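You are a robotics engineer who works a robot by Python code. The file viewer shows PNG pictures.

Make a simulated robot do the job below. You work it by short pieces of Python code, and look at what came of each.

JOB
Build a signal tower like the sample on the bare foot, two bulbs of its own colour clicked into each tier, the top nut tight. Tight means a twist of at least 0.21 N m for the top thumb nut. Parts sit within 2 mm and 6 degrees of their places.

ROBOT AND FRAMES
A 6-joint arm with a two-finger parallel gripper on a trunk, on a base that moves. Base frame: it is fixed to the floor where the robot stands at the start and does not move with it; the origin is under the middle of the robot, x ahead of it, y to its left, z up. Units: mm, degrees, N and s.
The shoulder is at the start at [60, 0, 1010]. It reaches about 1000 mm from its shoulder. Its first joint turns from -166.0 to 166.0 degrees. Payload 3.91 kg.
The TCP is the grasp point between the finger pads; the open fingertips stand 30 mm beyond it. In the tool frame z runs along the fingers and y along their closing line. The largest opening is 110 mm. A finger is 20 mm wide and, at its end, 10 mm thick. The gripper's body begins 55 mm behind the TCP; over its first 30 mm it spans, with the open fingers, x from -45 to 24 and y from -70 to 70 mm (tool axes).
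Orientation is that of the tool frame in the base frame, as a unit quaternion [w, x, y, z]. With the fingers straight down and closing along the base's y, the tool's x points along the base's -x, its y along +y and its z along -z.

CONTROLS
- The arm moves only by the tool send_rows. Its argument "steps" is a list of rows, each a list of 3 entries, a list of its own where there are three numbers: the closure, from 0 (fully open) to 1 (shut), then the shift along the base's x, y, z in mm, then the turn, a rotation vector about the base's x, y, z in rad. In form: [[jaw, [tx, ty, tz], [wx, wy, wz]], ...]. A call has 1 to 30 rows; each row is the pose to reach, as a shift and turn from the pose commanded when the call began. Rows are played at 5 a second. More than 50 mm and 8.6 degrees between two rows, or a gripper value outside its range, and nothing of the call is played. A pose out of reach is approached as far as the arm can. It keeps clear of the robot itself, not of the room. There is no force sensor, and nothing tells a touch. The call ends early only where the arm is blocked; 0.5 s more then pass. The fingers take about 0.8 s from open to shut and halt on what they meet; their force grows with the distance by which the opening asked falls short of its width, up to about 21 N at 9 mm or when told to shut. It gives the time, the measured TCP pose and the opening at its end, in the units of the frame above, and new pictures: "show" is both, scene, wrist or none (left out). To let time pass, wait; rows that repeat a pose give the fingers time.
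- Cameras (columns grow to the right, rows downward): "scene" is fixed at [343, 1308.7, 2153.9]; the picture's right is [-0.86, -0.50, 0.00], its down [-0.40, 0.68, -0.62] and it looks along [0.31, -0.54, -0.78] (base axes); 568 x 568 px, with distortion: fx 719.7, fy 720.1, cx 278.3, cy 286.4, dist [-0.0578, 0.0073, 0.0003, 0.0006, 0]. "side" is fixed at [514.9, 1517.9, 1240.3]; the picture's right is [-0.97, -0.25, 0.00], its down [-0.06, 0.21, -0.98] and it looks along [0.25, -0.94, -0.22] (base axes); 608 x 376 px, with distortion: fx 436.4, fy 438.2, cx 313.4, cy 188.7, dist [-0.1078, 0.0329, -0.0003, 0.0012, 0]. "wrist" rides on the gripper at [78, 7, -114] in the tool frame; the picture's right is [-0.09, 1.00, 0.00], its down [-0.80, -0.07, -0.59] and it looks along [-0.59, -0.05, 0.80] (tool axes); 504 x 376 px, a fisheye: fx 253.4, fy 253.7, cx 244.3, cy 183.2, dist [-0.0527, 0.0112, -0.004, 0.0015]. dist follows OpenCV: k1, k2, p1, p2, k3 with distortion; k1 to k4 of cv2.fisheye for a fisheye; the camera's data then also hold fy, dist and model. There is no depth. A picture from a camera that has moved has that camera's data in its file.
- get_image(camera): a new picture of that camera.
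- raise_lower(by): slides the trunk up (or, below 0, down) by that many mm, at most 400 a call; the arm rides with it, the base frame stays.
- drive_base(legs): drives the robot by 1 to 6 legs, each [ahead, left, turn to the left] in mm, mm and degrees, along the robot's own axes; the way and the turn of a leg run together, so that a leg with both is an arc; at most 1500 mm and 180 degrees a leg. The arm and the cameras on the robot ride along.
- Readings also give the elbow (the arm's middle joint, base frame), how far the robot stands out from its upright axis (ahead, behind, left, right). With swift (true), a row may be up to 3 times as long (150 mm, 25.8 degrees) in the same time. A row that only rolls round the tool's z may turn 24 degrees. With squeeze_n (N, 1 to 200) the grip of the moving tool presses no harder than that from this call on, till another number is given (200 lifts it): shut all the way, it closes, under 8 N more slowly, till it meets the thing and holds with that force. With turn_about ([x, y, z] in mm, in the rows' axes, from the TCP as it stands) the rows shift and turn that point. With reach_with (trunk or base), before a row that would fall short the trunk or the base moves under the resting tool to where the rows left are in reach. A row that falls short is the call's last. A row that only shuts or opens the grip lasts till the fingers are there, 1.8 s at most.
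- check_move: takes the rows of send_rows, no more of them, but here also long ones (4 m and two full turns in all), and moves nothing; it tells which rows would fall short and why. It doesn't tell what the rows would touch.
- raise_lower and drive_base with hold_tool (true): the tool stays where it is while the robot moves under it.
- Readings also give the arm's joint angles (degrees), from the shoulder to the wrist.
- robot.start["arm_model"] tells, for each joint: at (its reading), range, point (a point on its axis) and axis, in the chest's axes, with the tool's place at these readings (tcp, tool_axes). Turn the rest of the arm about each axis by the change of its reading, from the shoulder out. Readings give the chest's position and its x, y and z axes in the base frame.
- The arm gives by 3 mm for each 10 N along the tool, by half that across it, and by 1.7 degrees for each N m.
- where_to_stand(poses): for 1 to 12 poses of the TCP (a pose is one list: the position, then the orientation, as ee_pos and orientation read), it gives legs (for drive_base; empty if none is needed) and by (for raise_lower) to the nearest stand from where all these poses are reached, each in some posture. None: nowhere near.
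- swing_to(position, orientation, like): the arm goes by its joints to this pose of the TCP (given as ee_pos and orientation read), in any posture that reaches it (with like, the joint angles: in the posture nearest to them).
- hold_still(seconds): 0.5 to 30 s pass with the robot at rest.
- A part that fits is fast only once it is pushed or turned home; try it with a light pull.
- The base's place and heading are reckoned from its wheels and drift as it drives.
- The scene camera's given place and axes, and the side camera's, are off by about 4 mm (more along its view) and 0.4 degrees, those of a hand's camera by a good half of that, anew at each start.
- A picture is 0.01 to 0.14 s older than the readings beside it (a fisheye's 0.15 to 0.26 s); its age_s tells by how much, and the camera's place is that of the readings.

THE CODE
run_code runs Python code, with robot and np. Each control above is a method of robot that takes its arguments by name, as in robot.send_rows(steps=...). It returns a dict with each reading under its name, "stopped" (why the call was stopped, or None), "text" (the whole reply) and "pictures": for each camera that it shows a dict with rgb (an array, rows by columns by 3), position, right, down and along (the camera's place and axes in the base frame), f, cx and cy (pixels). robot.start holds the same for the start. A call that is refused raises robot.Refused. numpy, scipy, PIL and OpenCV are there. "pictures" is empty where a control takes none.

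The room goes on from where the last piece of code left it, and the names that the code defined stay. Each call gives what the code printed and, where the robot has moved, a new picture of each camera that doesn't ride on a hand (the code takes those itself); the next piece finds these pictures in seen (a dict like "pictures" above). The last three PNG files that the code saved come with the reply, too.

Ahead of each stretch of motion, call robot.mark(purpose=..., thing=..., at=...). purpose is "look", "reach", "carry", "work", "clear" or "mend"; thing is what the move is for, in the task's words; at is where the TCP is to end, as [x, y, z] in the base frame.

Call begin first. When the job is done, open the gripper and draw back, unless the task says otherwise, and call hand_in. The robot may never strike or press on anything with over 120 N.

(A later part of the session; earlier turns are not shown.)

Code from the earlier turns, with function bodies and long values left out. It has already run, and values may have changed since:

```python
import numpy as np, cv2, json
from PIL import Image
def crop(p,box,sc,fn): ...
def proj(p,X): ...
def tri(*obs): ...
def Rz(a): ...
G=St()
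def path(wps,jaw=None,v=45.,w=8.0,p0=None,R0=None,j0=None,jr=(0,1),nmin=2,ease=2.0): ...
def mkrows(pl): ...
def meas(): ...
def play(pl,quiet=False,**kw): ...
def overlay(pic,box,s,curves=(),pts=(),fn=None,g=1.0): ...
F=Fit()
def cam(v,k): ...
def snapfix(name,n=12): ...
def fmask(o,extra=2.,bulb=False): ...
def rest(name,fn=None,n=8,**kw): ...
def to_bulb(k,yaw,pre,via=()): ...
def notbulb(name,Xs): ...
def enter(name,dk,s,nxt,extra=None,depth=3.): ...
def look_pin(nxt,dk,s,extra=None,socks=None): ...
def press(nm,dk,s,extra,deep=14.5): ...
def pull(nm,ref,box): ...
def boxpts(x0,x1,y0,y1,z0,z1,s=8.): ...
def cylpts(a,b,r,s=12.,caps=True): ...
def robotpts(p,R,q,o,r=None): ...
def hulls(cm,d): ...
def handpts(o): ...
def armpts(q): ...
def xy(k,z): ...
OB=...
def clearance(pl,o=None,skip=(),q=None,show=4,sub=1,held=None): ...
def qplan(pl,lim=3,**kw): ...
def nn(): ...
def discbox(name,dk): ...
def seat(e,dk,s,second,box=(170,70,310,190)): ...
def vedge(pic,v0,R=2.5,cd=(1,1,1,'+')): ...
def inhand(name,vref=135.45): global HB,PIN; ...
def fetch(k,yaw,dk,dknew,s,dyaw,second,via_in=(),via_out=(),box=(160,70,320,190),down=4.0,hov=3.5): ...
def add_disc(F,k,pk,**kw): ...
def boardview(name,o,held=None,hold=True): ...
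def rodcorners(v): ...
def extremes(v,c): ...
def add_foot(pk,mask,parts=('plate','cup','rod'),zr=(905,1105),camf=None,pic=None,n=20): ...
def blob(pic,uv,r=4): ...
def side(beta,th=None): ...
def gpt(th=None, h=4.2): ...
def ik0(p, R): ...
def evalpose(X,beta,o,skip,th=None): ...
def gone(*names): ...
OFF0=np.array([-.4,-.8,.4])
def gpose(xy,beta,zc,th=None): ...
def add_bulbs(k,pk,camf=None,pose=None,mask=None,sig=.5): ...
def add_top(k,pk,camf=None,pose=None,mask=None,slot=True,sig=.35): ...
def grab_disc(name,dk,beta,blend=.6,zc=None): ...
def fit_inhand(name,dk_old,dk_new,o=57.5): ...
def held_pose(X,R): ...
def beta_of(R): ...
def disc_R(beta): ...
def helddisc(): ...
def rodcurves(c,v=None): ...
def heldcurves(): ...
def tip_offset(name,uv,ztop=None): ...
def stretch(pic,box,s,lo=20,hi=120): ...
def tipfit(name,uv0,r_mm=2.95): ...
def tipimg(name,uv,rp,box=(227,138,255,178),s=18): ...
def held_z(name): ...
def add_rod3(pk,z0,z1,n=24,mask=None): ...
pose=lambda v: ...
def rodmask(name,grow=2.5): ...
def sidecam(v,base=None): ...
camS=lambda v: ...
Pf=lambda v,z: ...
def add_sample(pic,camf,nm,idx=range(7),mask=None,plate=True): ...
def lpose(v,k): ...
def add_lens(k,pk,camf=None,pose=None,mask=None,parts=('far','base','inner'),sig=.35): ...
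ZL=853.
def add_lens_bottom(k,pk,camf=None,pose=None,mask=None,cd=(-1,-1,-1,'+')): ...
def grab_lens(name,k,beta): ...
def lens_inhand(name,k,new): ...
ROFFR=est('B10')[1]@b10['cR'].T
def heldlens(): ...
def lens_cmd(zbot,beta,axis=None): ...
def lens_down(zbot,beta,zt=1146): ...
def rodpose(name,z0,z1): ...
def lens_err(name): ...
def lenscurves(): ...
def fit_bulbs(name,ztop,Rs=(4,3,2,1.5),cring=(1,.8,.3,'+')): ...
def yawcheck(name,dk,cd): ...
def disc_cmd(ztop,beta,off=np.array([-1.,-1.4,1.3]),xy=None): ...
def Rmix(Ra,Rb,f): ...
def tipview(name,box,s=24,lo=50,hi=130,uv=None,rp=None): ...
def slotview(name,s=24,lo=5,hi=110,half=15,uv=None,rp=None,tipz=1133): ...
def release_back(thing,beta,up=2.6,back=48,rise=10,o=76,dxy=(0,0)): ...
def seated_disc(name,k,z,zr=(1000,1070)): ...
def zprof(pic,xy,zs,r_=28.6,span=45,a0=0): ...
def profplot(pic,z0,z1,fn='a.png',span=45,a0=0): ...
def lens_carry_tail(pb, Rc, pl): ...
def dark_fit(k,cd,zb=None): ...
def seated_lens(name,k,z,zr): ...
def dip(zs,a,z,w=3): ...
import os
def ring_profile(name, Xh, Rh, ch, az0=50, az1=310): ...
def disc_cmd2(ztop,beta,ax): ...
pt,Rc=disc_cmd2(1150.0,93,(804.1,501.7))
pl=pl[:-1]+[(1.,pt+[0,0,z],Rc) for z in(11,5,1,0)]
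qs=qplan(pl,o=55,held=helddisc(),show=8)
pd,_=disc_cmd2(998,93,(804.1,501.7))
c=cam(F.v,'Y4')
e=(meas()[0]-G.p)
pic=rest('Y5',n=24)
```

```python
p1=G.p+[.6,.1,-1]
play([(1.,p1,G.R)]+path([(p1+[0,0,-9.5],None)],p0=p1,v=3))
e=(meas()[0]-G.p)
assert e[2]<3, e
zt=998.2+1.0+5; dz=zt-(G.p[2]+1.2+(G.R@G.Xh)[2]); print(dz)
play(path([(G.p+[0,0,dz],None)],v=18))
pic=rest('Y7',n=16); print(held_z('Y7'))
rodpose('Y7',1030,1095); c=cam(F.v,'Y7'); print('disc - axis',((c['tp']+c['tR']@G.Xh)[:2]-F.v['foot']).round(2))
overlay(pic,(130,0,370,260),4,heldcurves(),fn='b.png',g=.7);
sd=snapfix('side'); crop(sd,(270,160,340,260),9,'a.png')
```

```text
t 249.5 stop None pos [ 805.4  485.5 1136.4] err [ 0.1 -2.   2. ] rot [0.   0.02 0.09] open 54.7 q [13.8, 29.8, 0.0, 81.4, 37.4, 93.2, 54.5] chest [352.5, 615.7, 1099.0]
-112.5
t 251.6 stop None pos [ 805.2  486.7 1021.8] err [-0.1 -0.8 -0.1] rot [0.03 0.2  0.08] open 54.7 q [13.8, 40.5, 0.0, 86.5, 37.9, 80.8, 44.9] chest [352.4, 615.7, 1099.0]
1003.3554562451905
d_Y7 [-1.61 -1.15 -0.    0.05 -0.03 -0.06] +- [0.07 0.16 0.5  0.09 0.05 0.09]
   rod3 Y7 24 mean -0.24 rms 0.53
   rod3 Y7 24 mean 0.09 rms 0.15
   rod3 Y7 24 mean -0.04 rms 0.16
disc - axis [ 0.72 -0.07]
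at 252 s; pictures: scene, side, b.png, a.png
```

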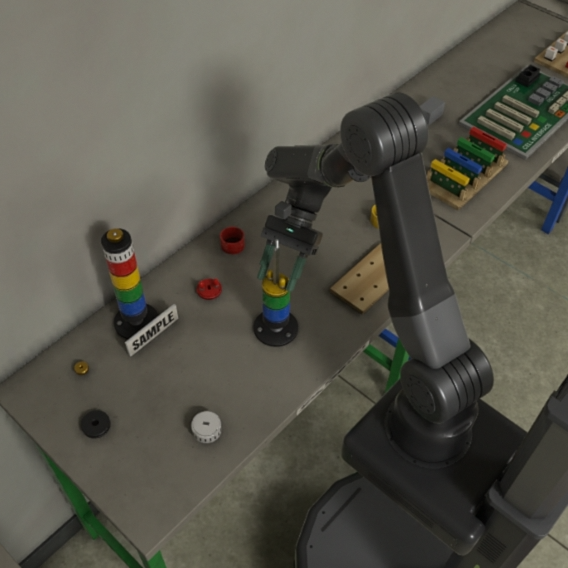

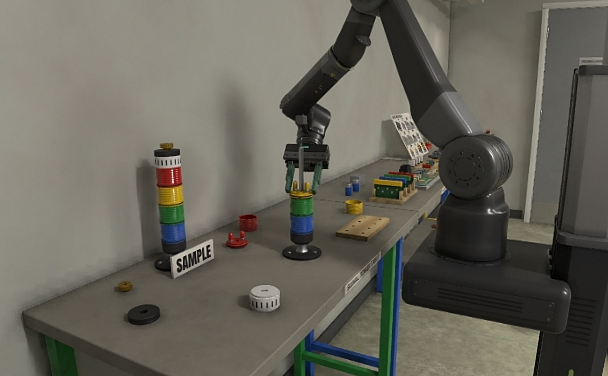

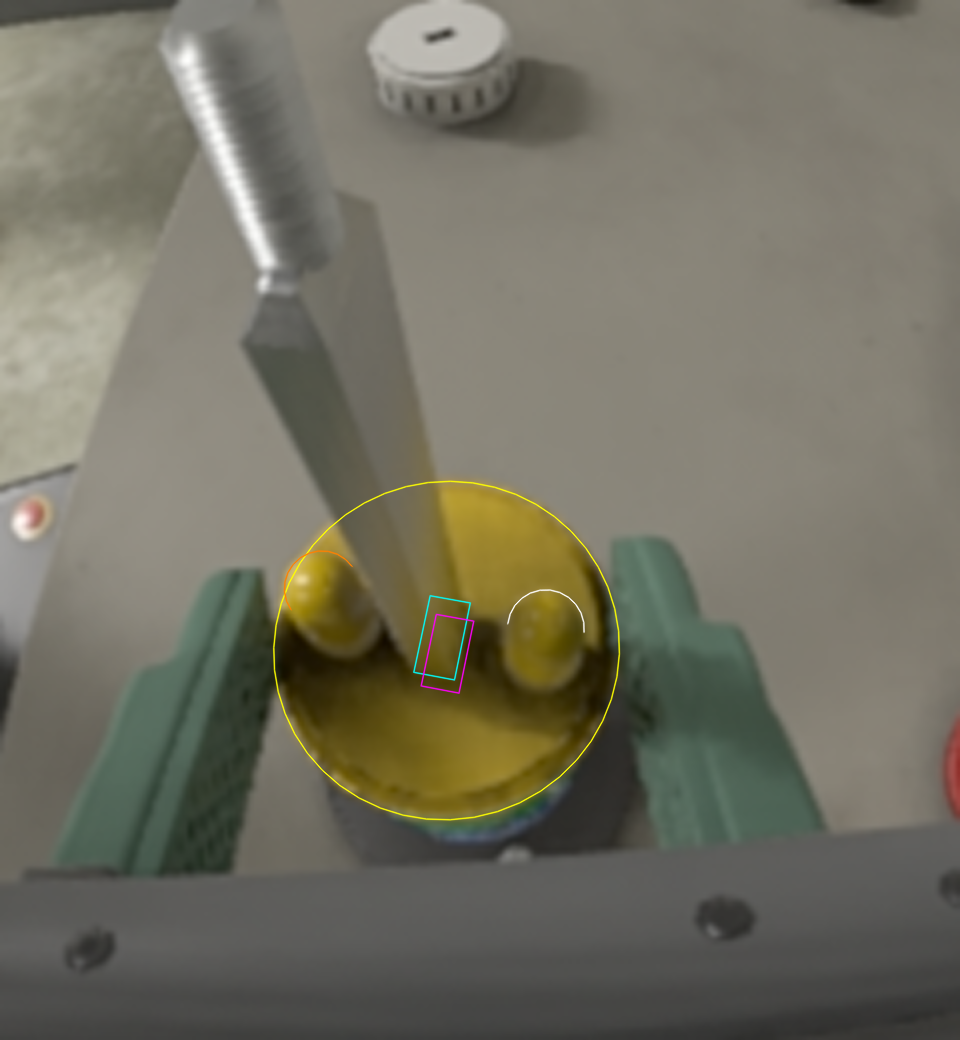

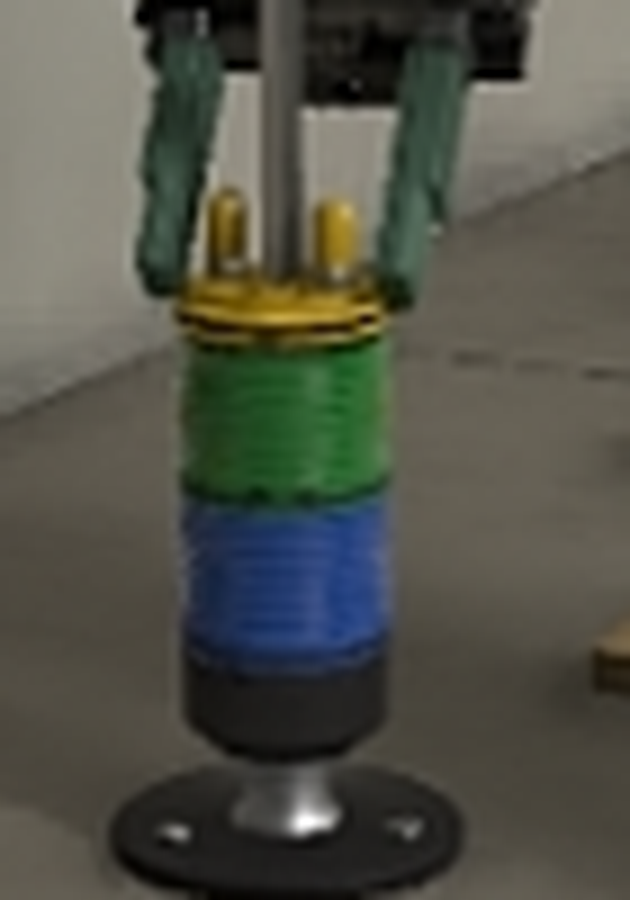

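```python
play(path([(G.p+[-.9,.15,-2],None),(G.p+[-.9,.15,-7.9],None)],v=2.5))
pic=rest('Y8',n=16); print(held_z('Y8'))
rodpose('Y8',1030,1095); c=cam(F.v,'Y8'); print('disc - axis',((c['tp']+c['tR']@G.Xh)[:2]-F.v['foot']).round(2))
overlay(pic,(180,100,300,220),7,heldcurves(),fn='c.png',g=.7);
sd=snapfix('side',24); G.sd_Y8=sd; zs,a,b=profplot(sd,930,1050,fn='b.png')
print([dip(zs,x,z) for x in(a,b) for z in(949,992)])
A_=overlay(sd,(280,170,325,240),12,[],g=.7); B_=overlay(sd,(150,170,195,240),12,[],g=.7)
Image.fromarray(np.hstack([A_,B_])).save('a.png')
```

```text
t 253.4 stop None pos [ 805.5  486.8 1018.8] err [ 1.1 -0.9  4.8] rot [0.43 0.11 0.12] open 54.7 q [14.1, 41.1, 0.0, 86.5, 38.1, 80.6, 44.4] chest [352.3, 616.0, 1099.1]
1000.0053263964154
d_Y8 [-1.43 -1.64 -0.    0.01 -0.01 -0.03] +- [0.07 0.16 0.5  0.09 0.05 0.09]
   rod3 Y8 24 mean 0.03 rms 0.37
   rod3 Y8 24 mean 0.05 rms 0.19
   rod3 Y8 24 mean -0.02 rms 0.16
disc - axis [ 0.16 -1.12]
[np.float64(948.5), np.float64(991.75), np.float64(948.5), np.float64(991.5)]
at 254 s; pictures: scene, side, c.png, b.png, a.png
```

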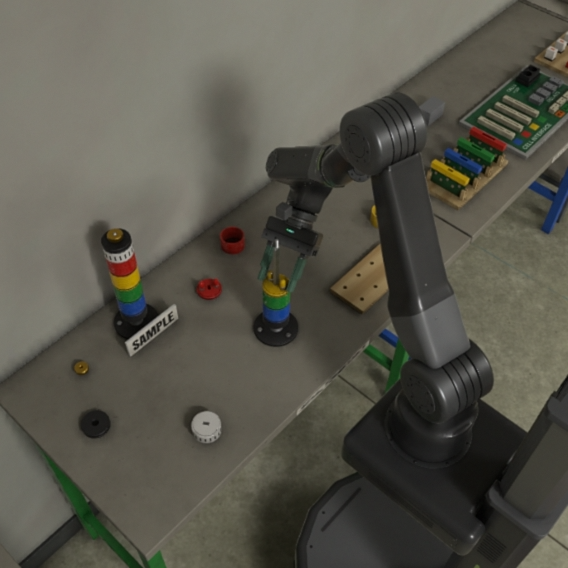

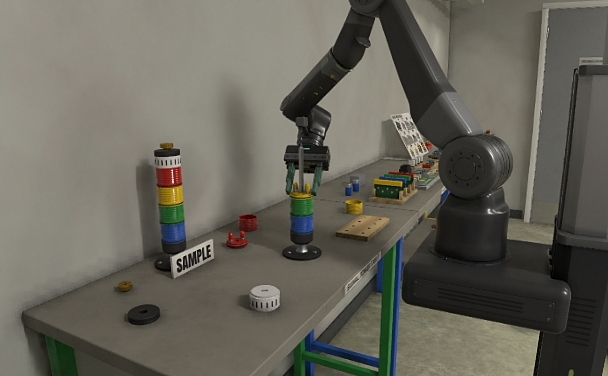

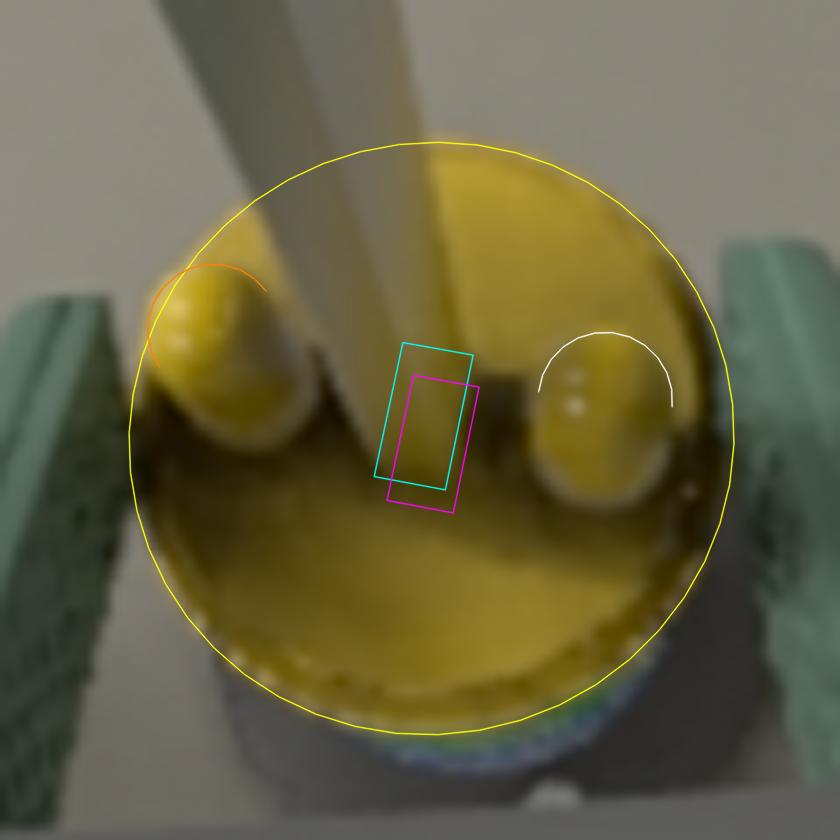

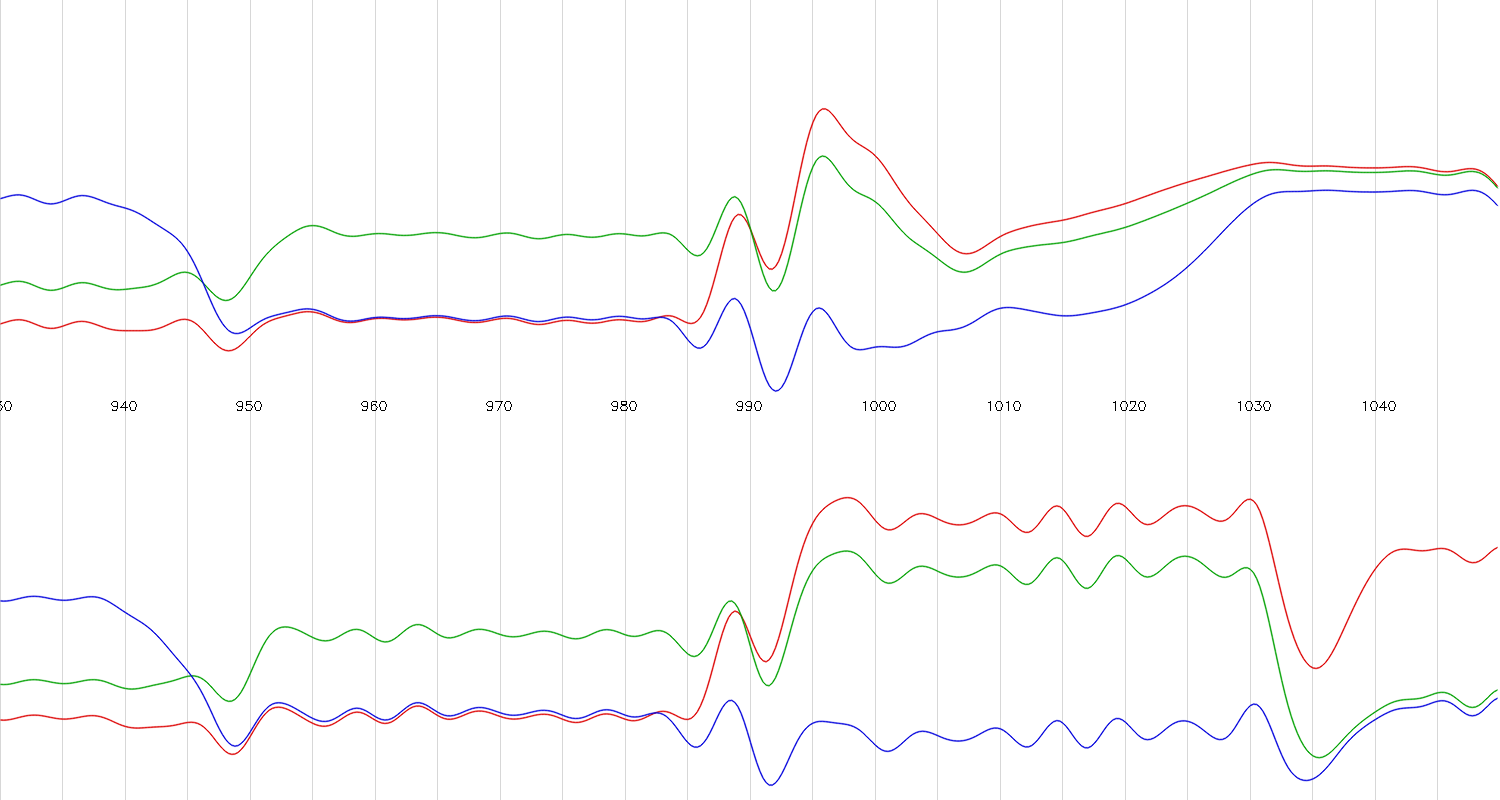

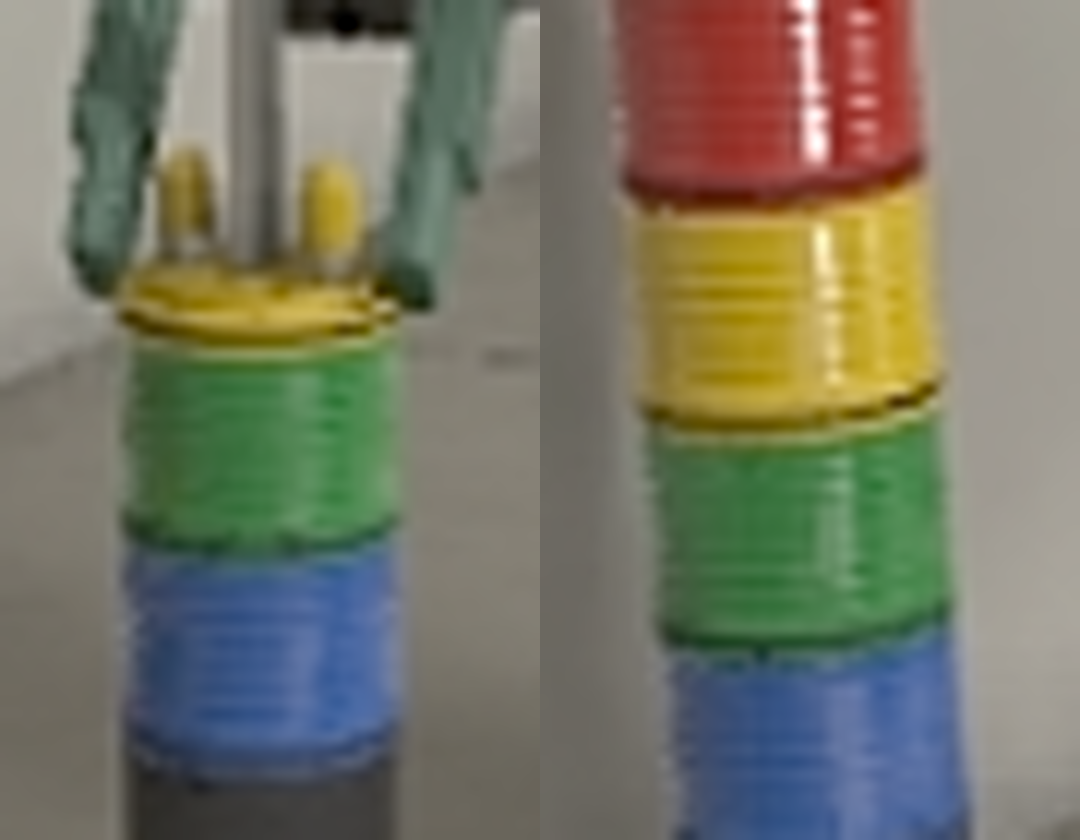

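```python
G.seat['ydisc']=(G.p.copy(),G.R.copy(),G.Xh.copy(),G.Rh.copy()); AX93=(G.p+G.R@G.Xh)[:2]; print(AX93)
OB['stack']=(*F.v['foot'],29,998); OB['stackb']=(*F.v['foot'],22,1024)
fw=Rz(92.5)[:,0]; p2=G.p+[0,0,3]-fw*48+[0,0,8]
for b_ in(30,45,60,75):
    pg,Rg=gpose(F.v['ylens'],b_,ZL); ph=pg-OFF0+[0,0,30]
    pl=path([(p2,G.R),(np.array([765,220,985.]),Rmix(G.R,Rg,.6)),(ph,Rg),(pg,Rg)],v=45)
    print(b_); L,qs=clearance(pl,o=76,show=7); print(qs[-1].round(), robot.check_move(steps=mkrows(pl))['text'][:200])
```

```text
[803.8  501.95]
30
n 13 q [15. 41. 56. 34. 71. 43.] [55. 68. 86. 46. 87. 63.] ikerr 0.0 dq [5. 4. 4. 2. 4. 3.]
  clear [('finger-stack', 8, 0), ('finger-ylens', 9, 11), ('body-rack1', 11, 12), ('body-rack0', 11, 12), ('finger-table', 12, 12), ('finger-stackb', 15, 0), ('finger-rod', 30, 0)]
[55. 68.  0. 56. 46. 71. 61.  0.] every row is in reach
45
n 13 q [15. 41. 47. 34. 81. 43.] [54. 71. 86. 41. 88. 57.] ikerr 0.0 dq [5. 4. 5. 2. 4. 2.]
  clear [('body-rack0', 4, 12), ('finger-stack', 8, 0), ('finger-ylens', 9, 11), ('finger-table', 12, 12), ('finger-stackb', 15, 0), ('body-rack1', 18, 12), ('flange-rack1', 29, 12)]
[54. 71.  0. 47. 41. 83. 55.  0.] every row is in reach
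60
n 13 q [15. 41. 38. 33. 81. 42.] [52. 75. 86. 37. 96. 50.] ikerr 0.0 dq [5. 5. 6. 2. 4. 2.]
  clear [('body-rack0', 6, 12), ('finger-stack', 8, 0), ('finger-ylens', 9, 11), ('finger-table', 12, 12), ('finger-stackb', 15, 0), ('body-rack1', 19, 12), ('flange-rack0', 27, 12)]
[52. 75.  0. 38. 35. 94. 49.  0.] every row is in reach
75
n 13 q [15. 41. 30. 29. 81. 40.] [ 49.  80.  86.  37. 106.  44.] ikerr 0.0 dq [4. 6. 8. 2. 4. 1.]
  clear [('finger-stack', 8, 0), ('finger-ylens', 9, 11), ('body-rack0', 11, 12), ('body-rack1', 12, 12), ('finger-table', 12, 12), ('finger-stackb', 15, 0), ('flange-rack0', 26, 12)]
[ 49.  80.   0.  30.  29. 104.  41.   0.] every row is in reach
at 254 s; pictures: scene, side
```

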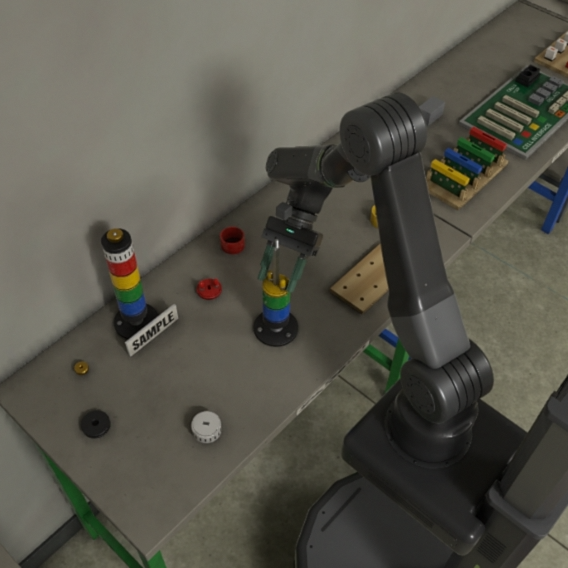

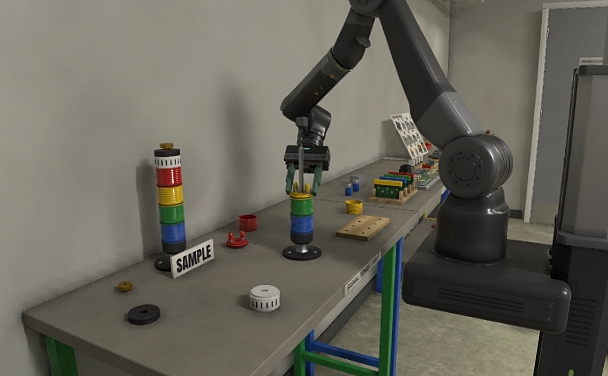

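```python
sc=snapfix('scene',8); sd=snapfix('side',8)
crop(sc,(360,110,520,250),7,'a.png'); crop(sd,(330,160,440,225),10,'b.png')
```

```text
at 254 s; pictures: a.png, b.png
```

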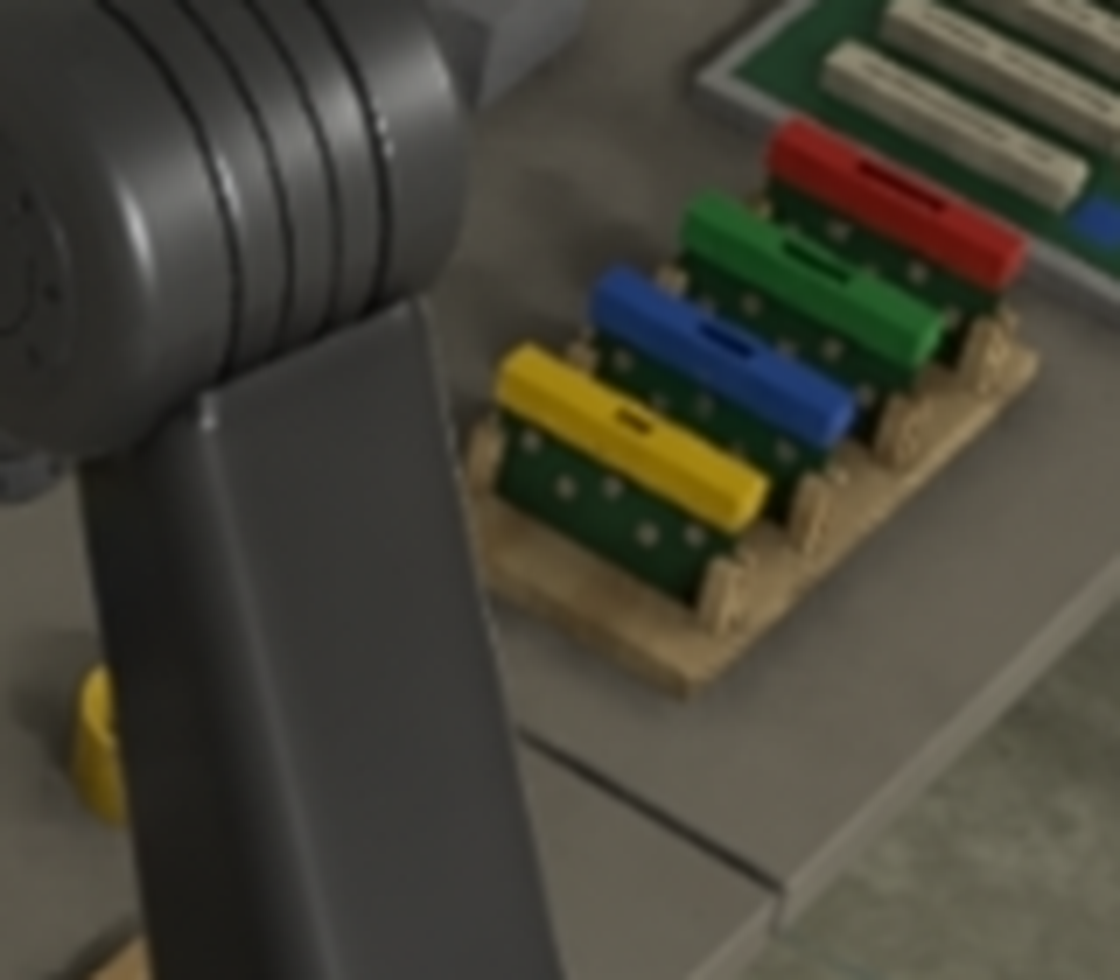

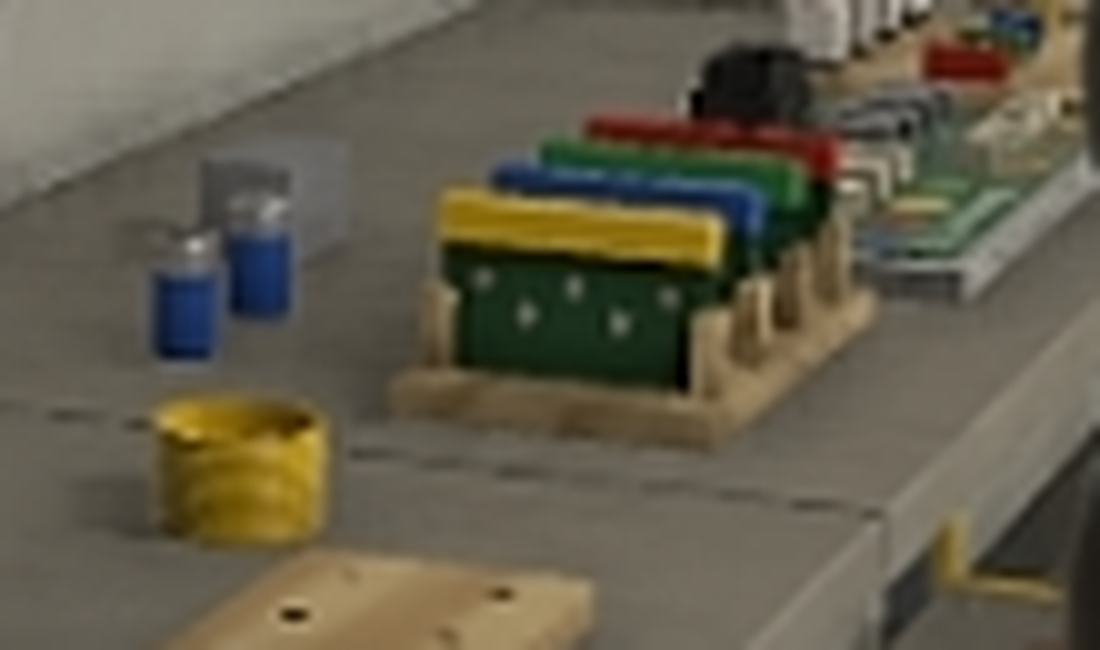

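```python
S7=lambda x,y:np.array([360+x/7-.5,110+y/7-.5]); D10=lambda x,y:np.array([330+x/10-.5,160+y/10-.5])
A1,e1=tri((sc,S7(500,368)),(sd,D10(440,198))); A2,e2=tri((sc,S7(742,503)),(sd,D10(718,220)))
L1,e3=tri((sc,np.array([383.,209.5])),(sd,D10(240,420)))
print(A1,e1,A2,e2,L1,e3)
off=np.array([6,20,1.6]); print(A1-off,A2-off)
```

```text
[703.15507853 -73.86314264 923.12714167] [0.007207787202268983, 0.004924930620475219] [600.29602427 -49.44610363 925.25763441] [0.31706389405517743, 0.21762373229495394] [749.76672696  97.90801177 877.91217322] [0.6097056034266656, 0.4450976168941463]
[697.15507853 -93.86314264 921.52714167] [594.29602427 -69.44610363 923.65763441]
at 254 s; pictures: none, as the robot has not moved
```

```python
for k in list(OB):
    if k.startswith('rack'): OB.pop(k)
a_=np.array([693,-89.]); b2=np.array([590,-64.]); nb=np.array([-.23,-.97])
for j in range(3):
    for i in range(8): q_=a_+(b2-a_)*i/7+nb*(7+46*j); OB['rack%d_%d'%(j,i)]=(q_[0],q_[1],12,926)
for b_ in(30,45,60,75):
    pg,Rg=gpose(F.v['ylens'],b_,ZL); ph=pg-OFF0+[0,0,30]
    pl=path([(p2,G.R),(np.array([765,220,985.]),Rmix(G.R,Rg,.6)),(ph,Rg),(pg,Rg)],v=45)
    L,qs=clearance(pl,o=76,show=0); print(b_,[(k,round(v[0])) for k,v in L if 'rack' in k[1]][:3],qs[-1].round())
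```

```text
30 [(('body', 'rack0_2'), 52), (('body', 'rack0_1'), 52), (('body', 'rack0_3'), 55)] [55. 68.  0. 56. 46. 71. 61.  0.]
45 [(('body', 'rack0_1'), 45), (('body', 'rack0_0'), 47), (('body', 'rack0_2'), 48)] [54. 71.  0. 47. 41. 83. 55.  0.]
60 [(('wrist', 'rack0_3'), 46), (('wrist', 'rack0_4'), 46), (('wrist', 'rack0_2'), 47)] [52. 75.  0. 38. 35. 94. 49.  0.]
75 [(('wrist', 'rack0_1'), 45), (('wrist', 'rack0_0'), 46), (('flange', 'rack0_0'), 47)] [ 49.  80.   0.  30.  29. 104.  41.   0.]
at 254 s; pictures: none, as the robot has not moved
```

```python
bL=66.
release_back('yellow disc',92.5,up=3.0,back=48,rise=8)
sd=snapfix('side',16); zs,a,b=profplot(sd,930,1050,fn='b.png'); print([dip(zs,x,z) for x in(a,b) for z in(949,992)]); os.remove('b.png')
pg,Rg=gpose(F.v['ylens'],bL,ZL); ph=pg-OFF0+[0,0,30]
pl=path([(np.array([765,220,985.]),Rmix(G.R,Rg,.6)),(ph,Rg)],v=45)
robot.mark(purpose='reach',thing='yellow lens',at=[float(x) for x in pg])
qplan(pl,o=76,show=5); play(pl)
pic=rest('YLh',n=12)
F.var('ylens1',F.v['ylens'],[5,5]); add_lens('ylens1','YLh',mask=fmask(76),parts=('outer','inner')); F.solve(Rs=(8,5,3,2,1.5),only=['d_YLh','ylens1']); F.report(['d_YLh','ylens1'],curves='ylens1')
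F.draw(pic,(130,60,370,240),4,'a.png')
```

```text
n 7 q [14. 41. 82. 35. 80. 44.] [18. 43. 87. 38. 85. 45.] ikerr 0.0 dq [2. 1. 2. 1. 2. 0.]
  clear [('finger-stack', 2, 0), ('finger-stackb', 9, 0), ('body-stackb', 43, 0), ('body-stack', 56, 0)]
t 255.7 stop None pos [ 806.   436.3 1026.5] err [-0.5 -3.4  1.5] rot [-0.07 -0.15 -0.15] open 76.0 q [18.7, 42.6, 0.0, 81.8, 35.4, 85.1, 43.1] chest [352.7, 615.4, 1099.0]
[np.float64(948.25), np.float64(991.75), np.float64(948.5), np.float64(991.5)]
n 11 q [20. 43. 36. 32. 85. 42.] [ 51.  74.  81.  35. 100.  47.] ikerr 0.0 dq [5. 5. 7. 1. 2. 1.]
  clear [('finger-ylens', 9, 10), ('finger-stack', 32, 0), ('finger-stackb', 37, 0), ('finger-table', 42, 10), ('finger-rod', 52, 0)]
t 258.3 stop None pos [734.6  68.9 912.6] err [ 0.3 -2.4  1.5] rot [-0.08  0.24  0.15] open 76.0 q [50.9, 74.4, 0.0, 35.0, 32.6, 100.2, 47.4] chest [352.5, 613.5, 1100.0]
d_YLh [-0.   -0.   -0.26 -0.01 -0.   -0.  ] +- [0.5  0.5  0.18 0.1  0.1  0.1 ]
ylens1 [739.64  83.28] +- [0.5  0.51]
   ylens1 YLh outer 45 mean -0.02 rms 0.10
   ylens1 YLh inner 44 mean 0.04 rms 0.21
at 259 s; pictures: scene, side, a.png
```

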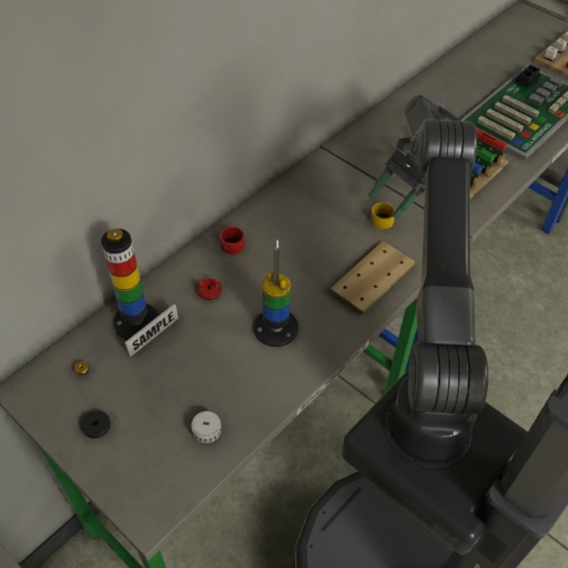

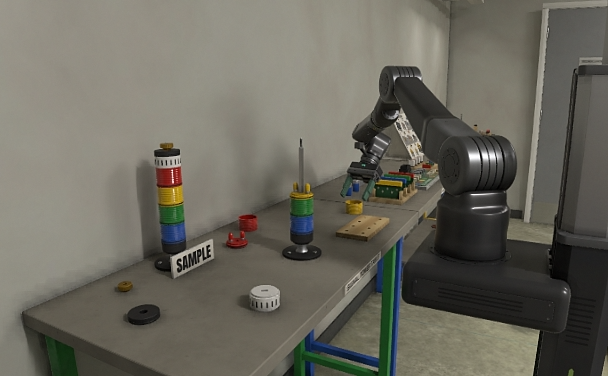

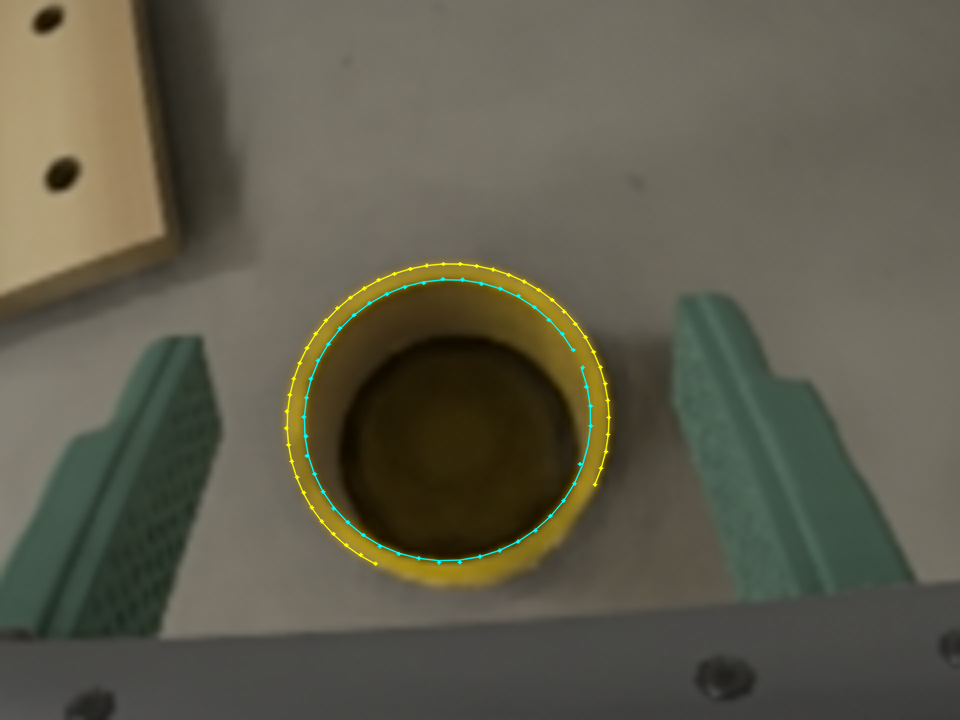

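```python
grab_lens('YLh','ylens1',bL)
G.r=robot.hold_still(seconds=0.5)
lens_inhand('YLg','ylens1','ylens2')
F.draw(G.pics['YLg'],(160,70,340,240),5,'a.png')
gone('ylens')
AX66=np.array([804.0,502.1])
pt,Rc=lens_cmd(1148,bL,AX66); pb,_=lens_cmd(1003.6,bL,AX66); print(pt,pb)
pm=pb+[0,0,52]
pl=path([(G.p+[0,3,40],Rc),(np.array([765,260,1085.]),Rc),(pt+[-10,-70,2],Rc),(pt+[-2,-16,6],Rc),(pt+[0,0,-8],Rc),(pt+[0,0,-50],Rc),(pm+[0,0,-8],Rc)],v=42)[:-1]
pl=lens_carry_tail(pb,Rc,pl)
qs=qplan(pl,o=57,held=heldlens(),show=7)
print([ (round(p[0]),round(p[1]),round(p[2])) for j,p,R in pl])
```

```text
t 261.2 stop None pos [733.4  70.  880.8] err [-0.9 -2.2  0.6] rot [-0.1  -0.03 -0.16] open 56.7 q [51.0, 77.1, 0.0, 35.0, 33.0, 97.9, 46.0] chest [352.5, 613.4, 1100.0]
d_YLg [-0.    0.   -0.46  0.04 -0.06  0.  ] +- [0.49 0.49 0.17 0.09 0.09 0.1 ]
ylens2 [739.67  83.2 ] +- [0.5 0.5]
   ylens2 YLg outer 28 mean -0.13 rms 0.32
   ylens2 YLg inner 32 mean 0.12 rms 0.19
   ylens2 YLg bottom 24 mean -0.11 rms 0.20
in hand [ 7.16  0.13 12.39]
[ 798.35134164  489.52806315 1185.74605554] [ 798.35134164  489.52806315 1041.34605554]
n 22 q [17. 19. 36. 33. 67. 46.] [ 51.  76.  97.  49. 100.  73.] ikerr 0.0 dq [5. 5. 6. 1. 5. 5.]
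  clear [('held-stack', 4, 21), ('held-stackb', 5, 18), ('finger-stackb', 6, 19), ('held-table', 13, 0), ('finger-stack', 15, 21), ('held-rod', 18, 13), ('finger-rod', 21, 15)]
[(734, 73, 892), (734, 76, 925), (737, 93, 961), (741, 121, 990), (747, 153, 1015), (753, 187, 1037), (759, 221, 1058), (764, 254, 1081), (769, 286, 1106), (774, 317, 1132), (778, 349, 1157), (783, 384, 1177), (789, 422, 1188), (795, 463, 1191), (798, 490, 1171), (798, 490, 1130), (798, 490, 1098), (798, 490, 1071), (798, 490, 1057), (798, 490, 1048), (798, 490, 1043), (798, 490, 1041)]
at 262 s; pictures: scene, side, a.png
```

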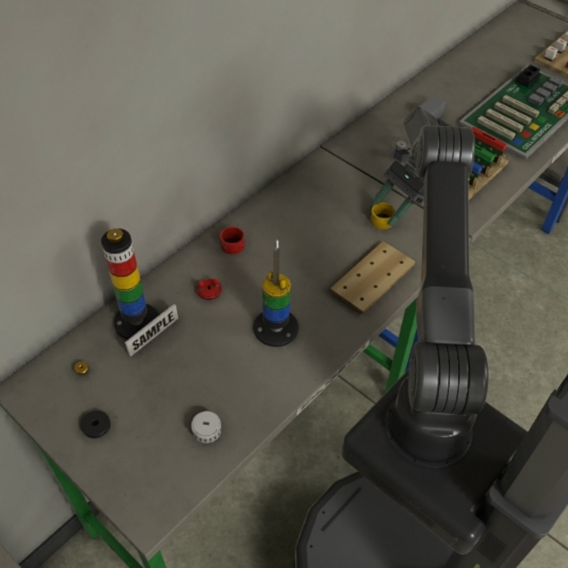

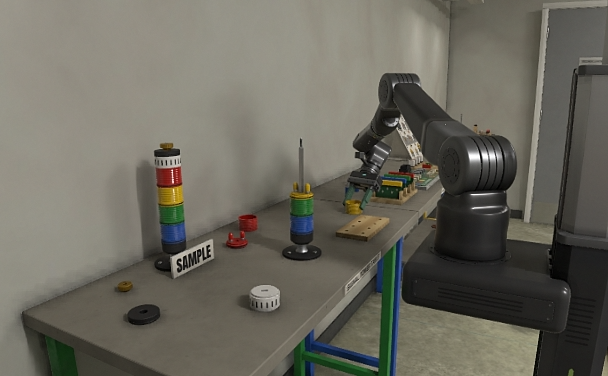

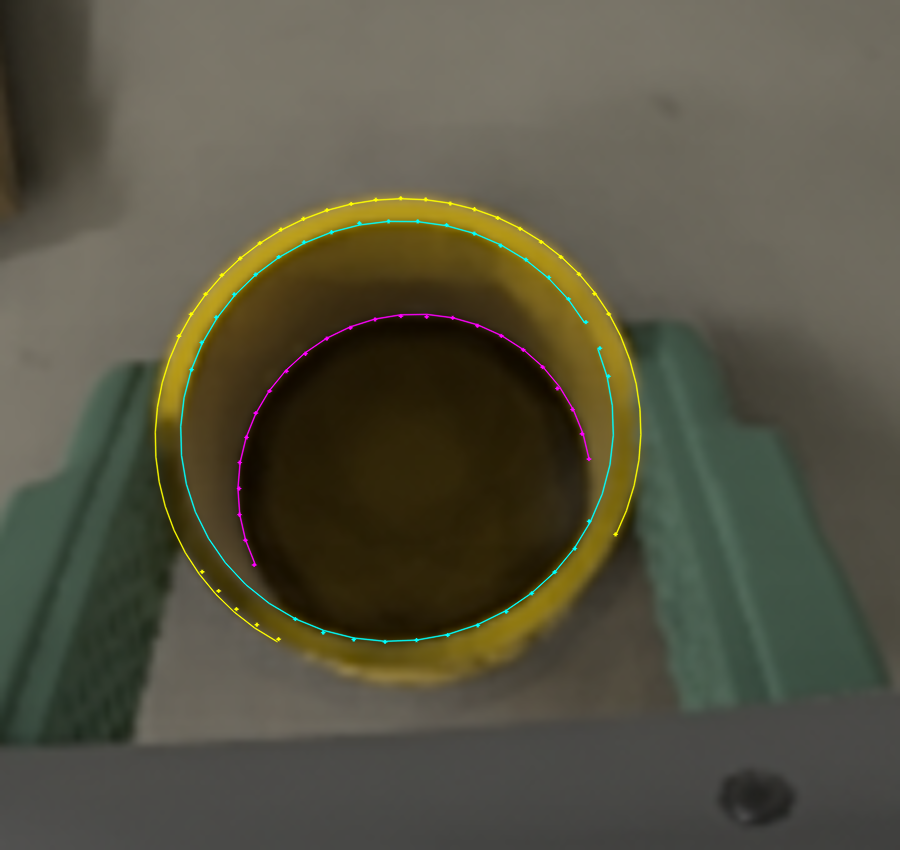

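```python
robot.mark(purpose='carry',thing='yellow lens',at=[float(x) for x in pb-[0,0,8]])
play(pl)
pic=rest('YL1',n=16); rodpose('YL1',1055,1100); b=lens_err('YL1')
d=fit_bulbs('YL1',998,cring=(0,0,1,'+')); print((b-d[:3]).round(2))
F.draw(pic,(130,0,370,260),4,'a.png',g=.6); overlay(pic,(180,95,300,220),7,lenscurves(),fn='b.png',g=.6);
```

```text
t 266.4 stop None pos [ 798.4  489.6 1042.7] err [0.  0.1 1.4] rot [-0.16  0.1  -0.25] open 56.7 q [17.8, 32.2, 0.0, 96.2, 48.5, 67.6, 57.2] chest [352.6, 616.9, 1100.2]
d_YL1 [-1.21  0.47  0.   -0.   -0.01  0.22] +- [0.06 0.21 0.5  0.1  0.06 0.09]
   rod3 YL1 24 mean -0.02 rms 0.20
   rod3 YL1 24 mean -0.24 rms 0.29
   rod3 YL1 24 mean 0.79 rms 0.86
lens bottom - rod axis [0.16 2.28] z 1003.65 axis [ 0.0005 -0.0018  1.    ]
bb_YL1 [ 803.56  502.29 1000.31  -12.08] +- [0.1  0.22 1.14 0.25]
   bb_YL1 ring 14 mean -0.09 rms 0.34
   bb_YL1 ring 14 mean -0.05 rms 0.21
[-0.37  0.44  3.34]
at 267 s; pictures: scene, side, a.png, b.png
```

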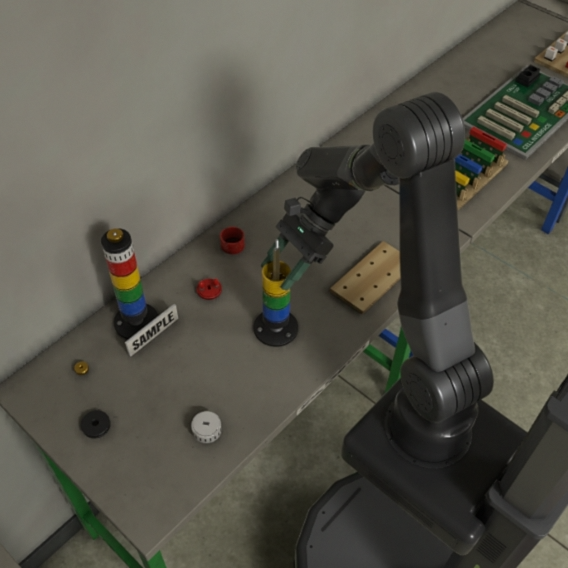

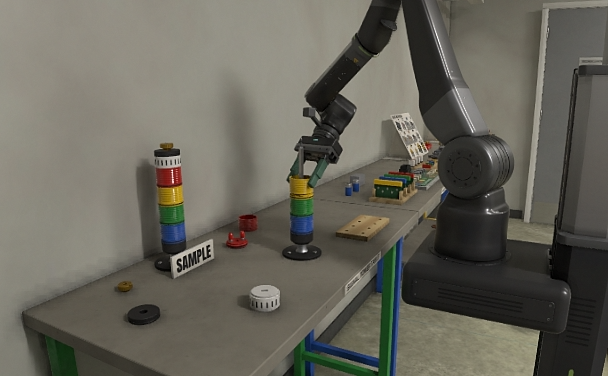

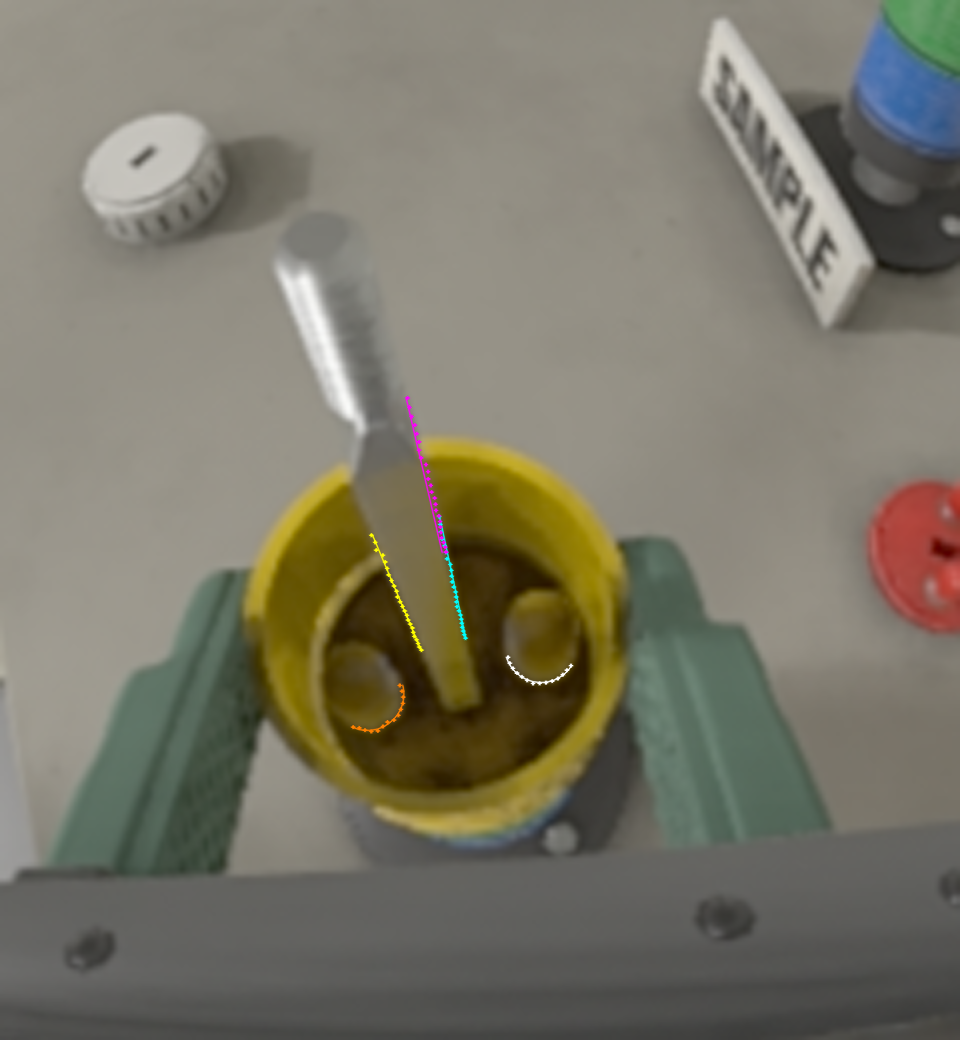

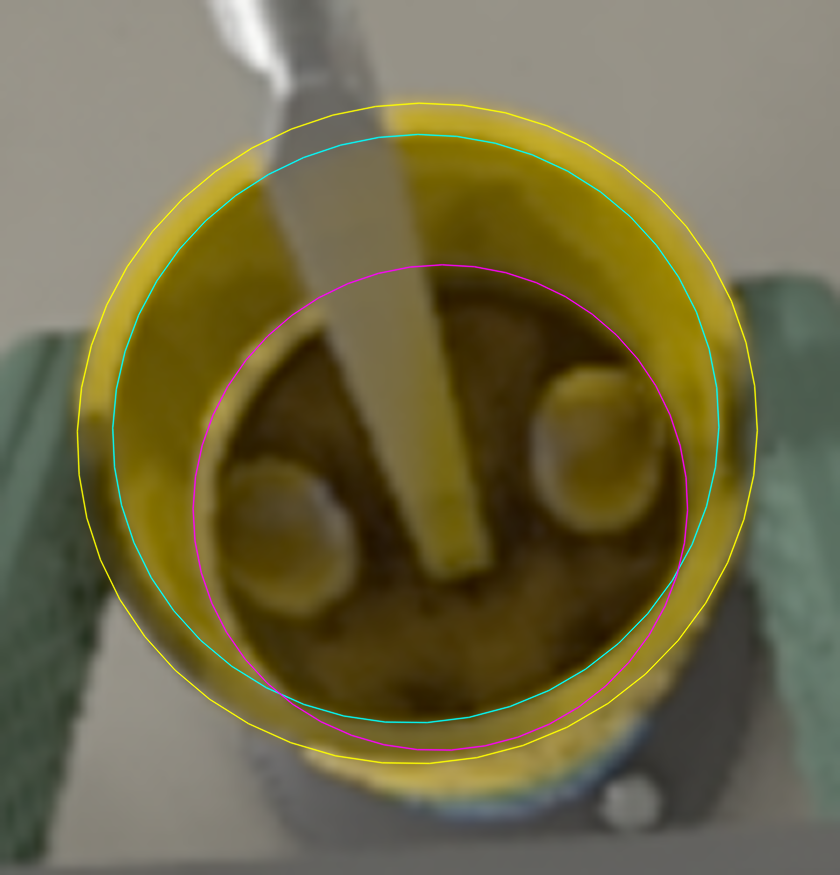

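```python
play(path([(G.p+[.35,-.4,-3.5],None),(G.p+[.35,-.4,-9.9],None)],v=3))
pic=rest('YL2',n=24); b=lens_err('YL2')
d=fit_bulbs('YL2',998,cring=(0,0,1,'+')); print((b-d[:3]).round(2))
dark_fit('YL2',(-1,-1,0,'+'))
F.draw(pic,(180,95,300,220),7,'a.png',g=.6)
sd=snapfix('side',24); G.sd_YL2=sd; profplot(sd,930,1050,fn='b.png');
```

```text
t 268.3 stop None pos [ 798.8  488.5 1036.9] err [ 0.1 -0.6  5.5] rot [-0.19 -0.04 -0.31] open 56.7 q [18.0, 33.0, 0.0, 96.2, 48.9, 67.1, 56.3] chest [351.6, 617.2, 1099.3]
lens bottom - rod axis [1.69 1.  ] z 997.56 axis [-0.0021 -0.0015  1.    ]
bb_YL2 [804.69 502.13 999.16 -12.45] +- [0.1  0.21 1.06 0.23]
   bb_YL2 ring 14 mean -0.07 rms 0.27
   bb_YL2 ring 14 mean -0.01 rms 0.13
[ 0.04 -0.69 -1.6 ]
lb_YL2 [804.73 501.7   25.44] +- [0.05 0.08 0.04]
   lb_YL2 in 50 mean -0.07 rms 0.44
dark - lens bottom [-0.    0.26] r 25.44
at 269 s; pictures: scene, side, a.png, b.png
```

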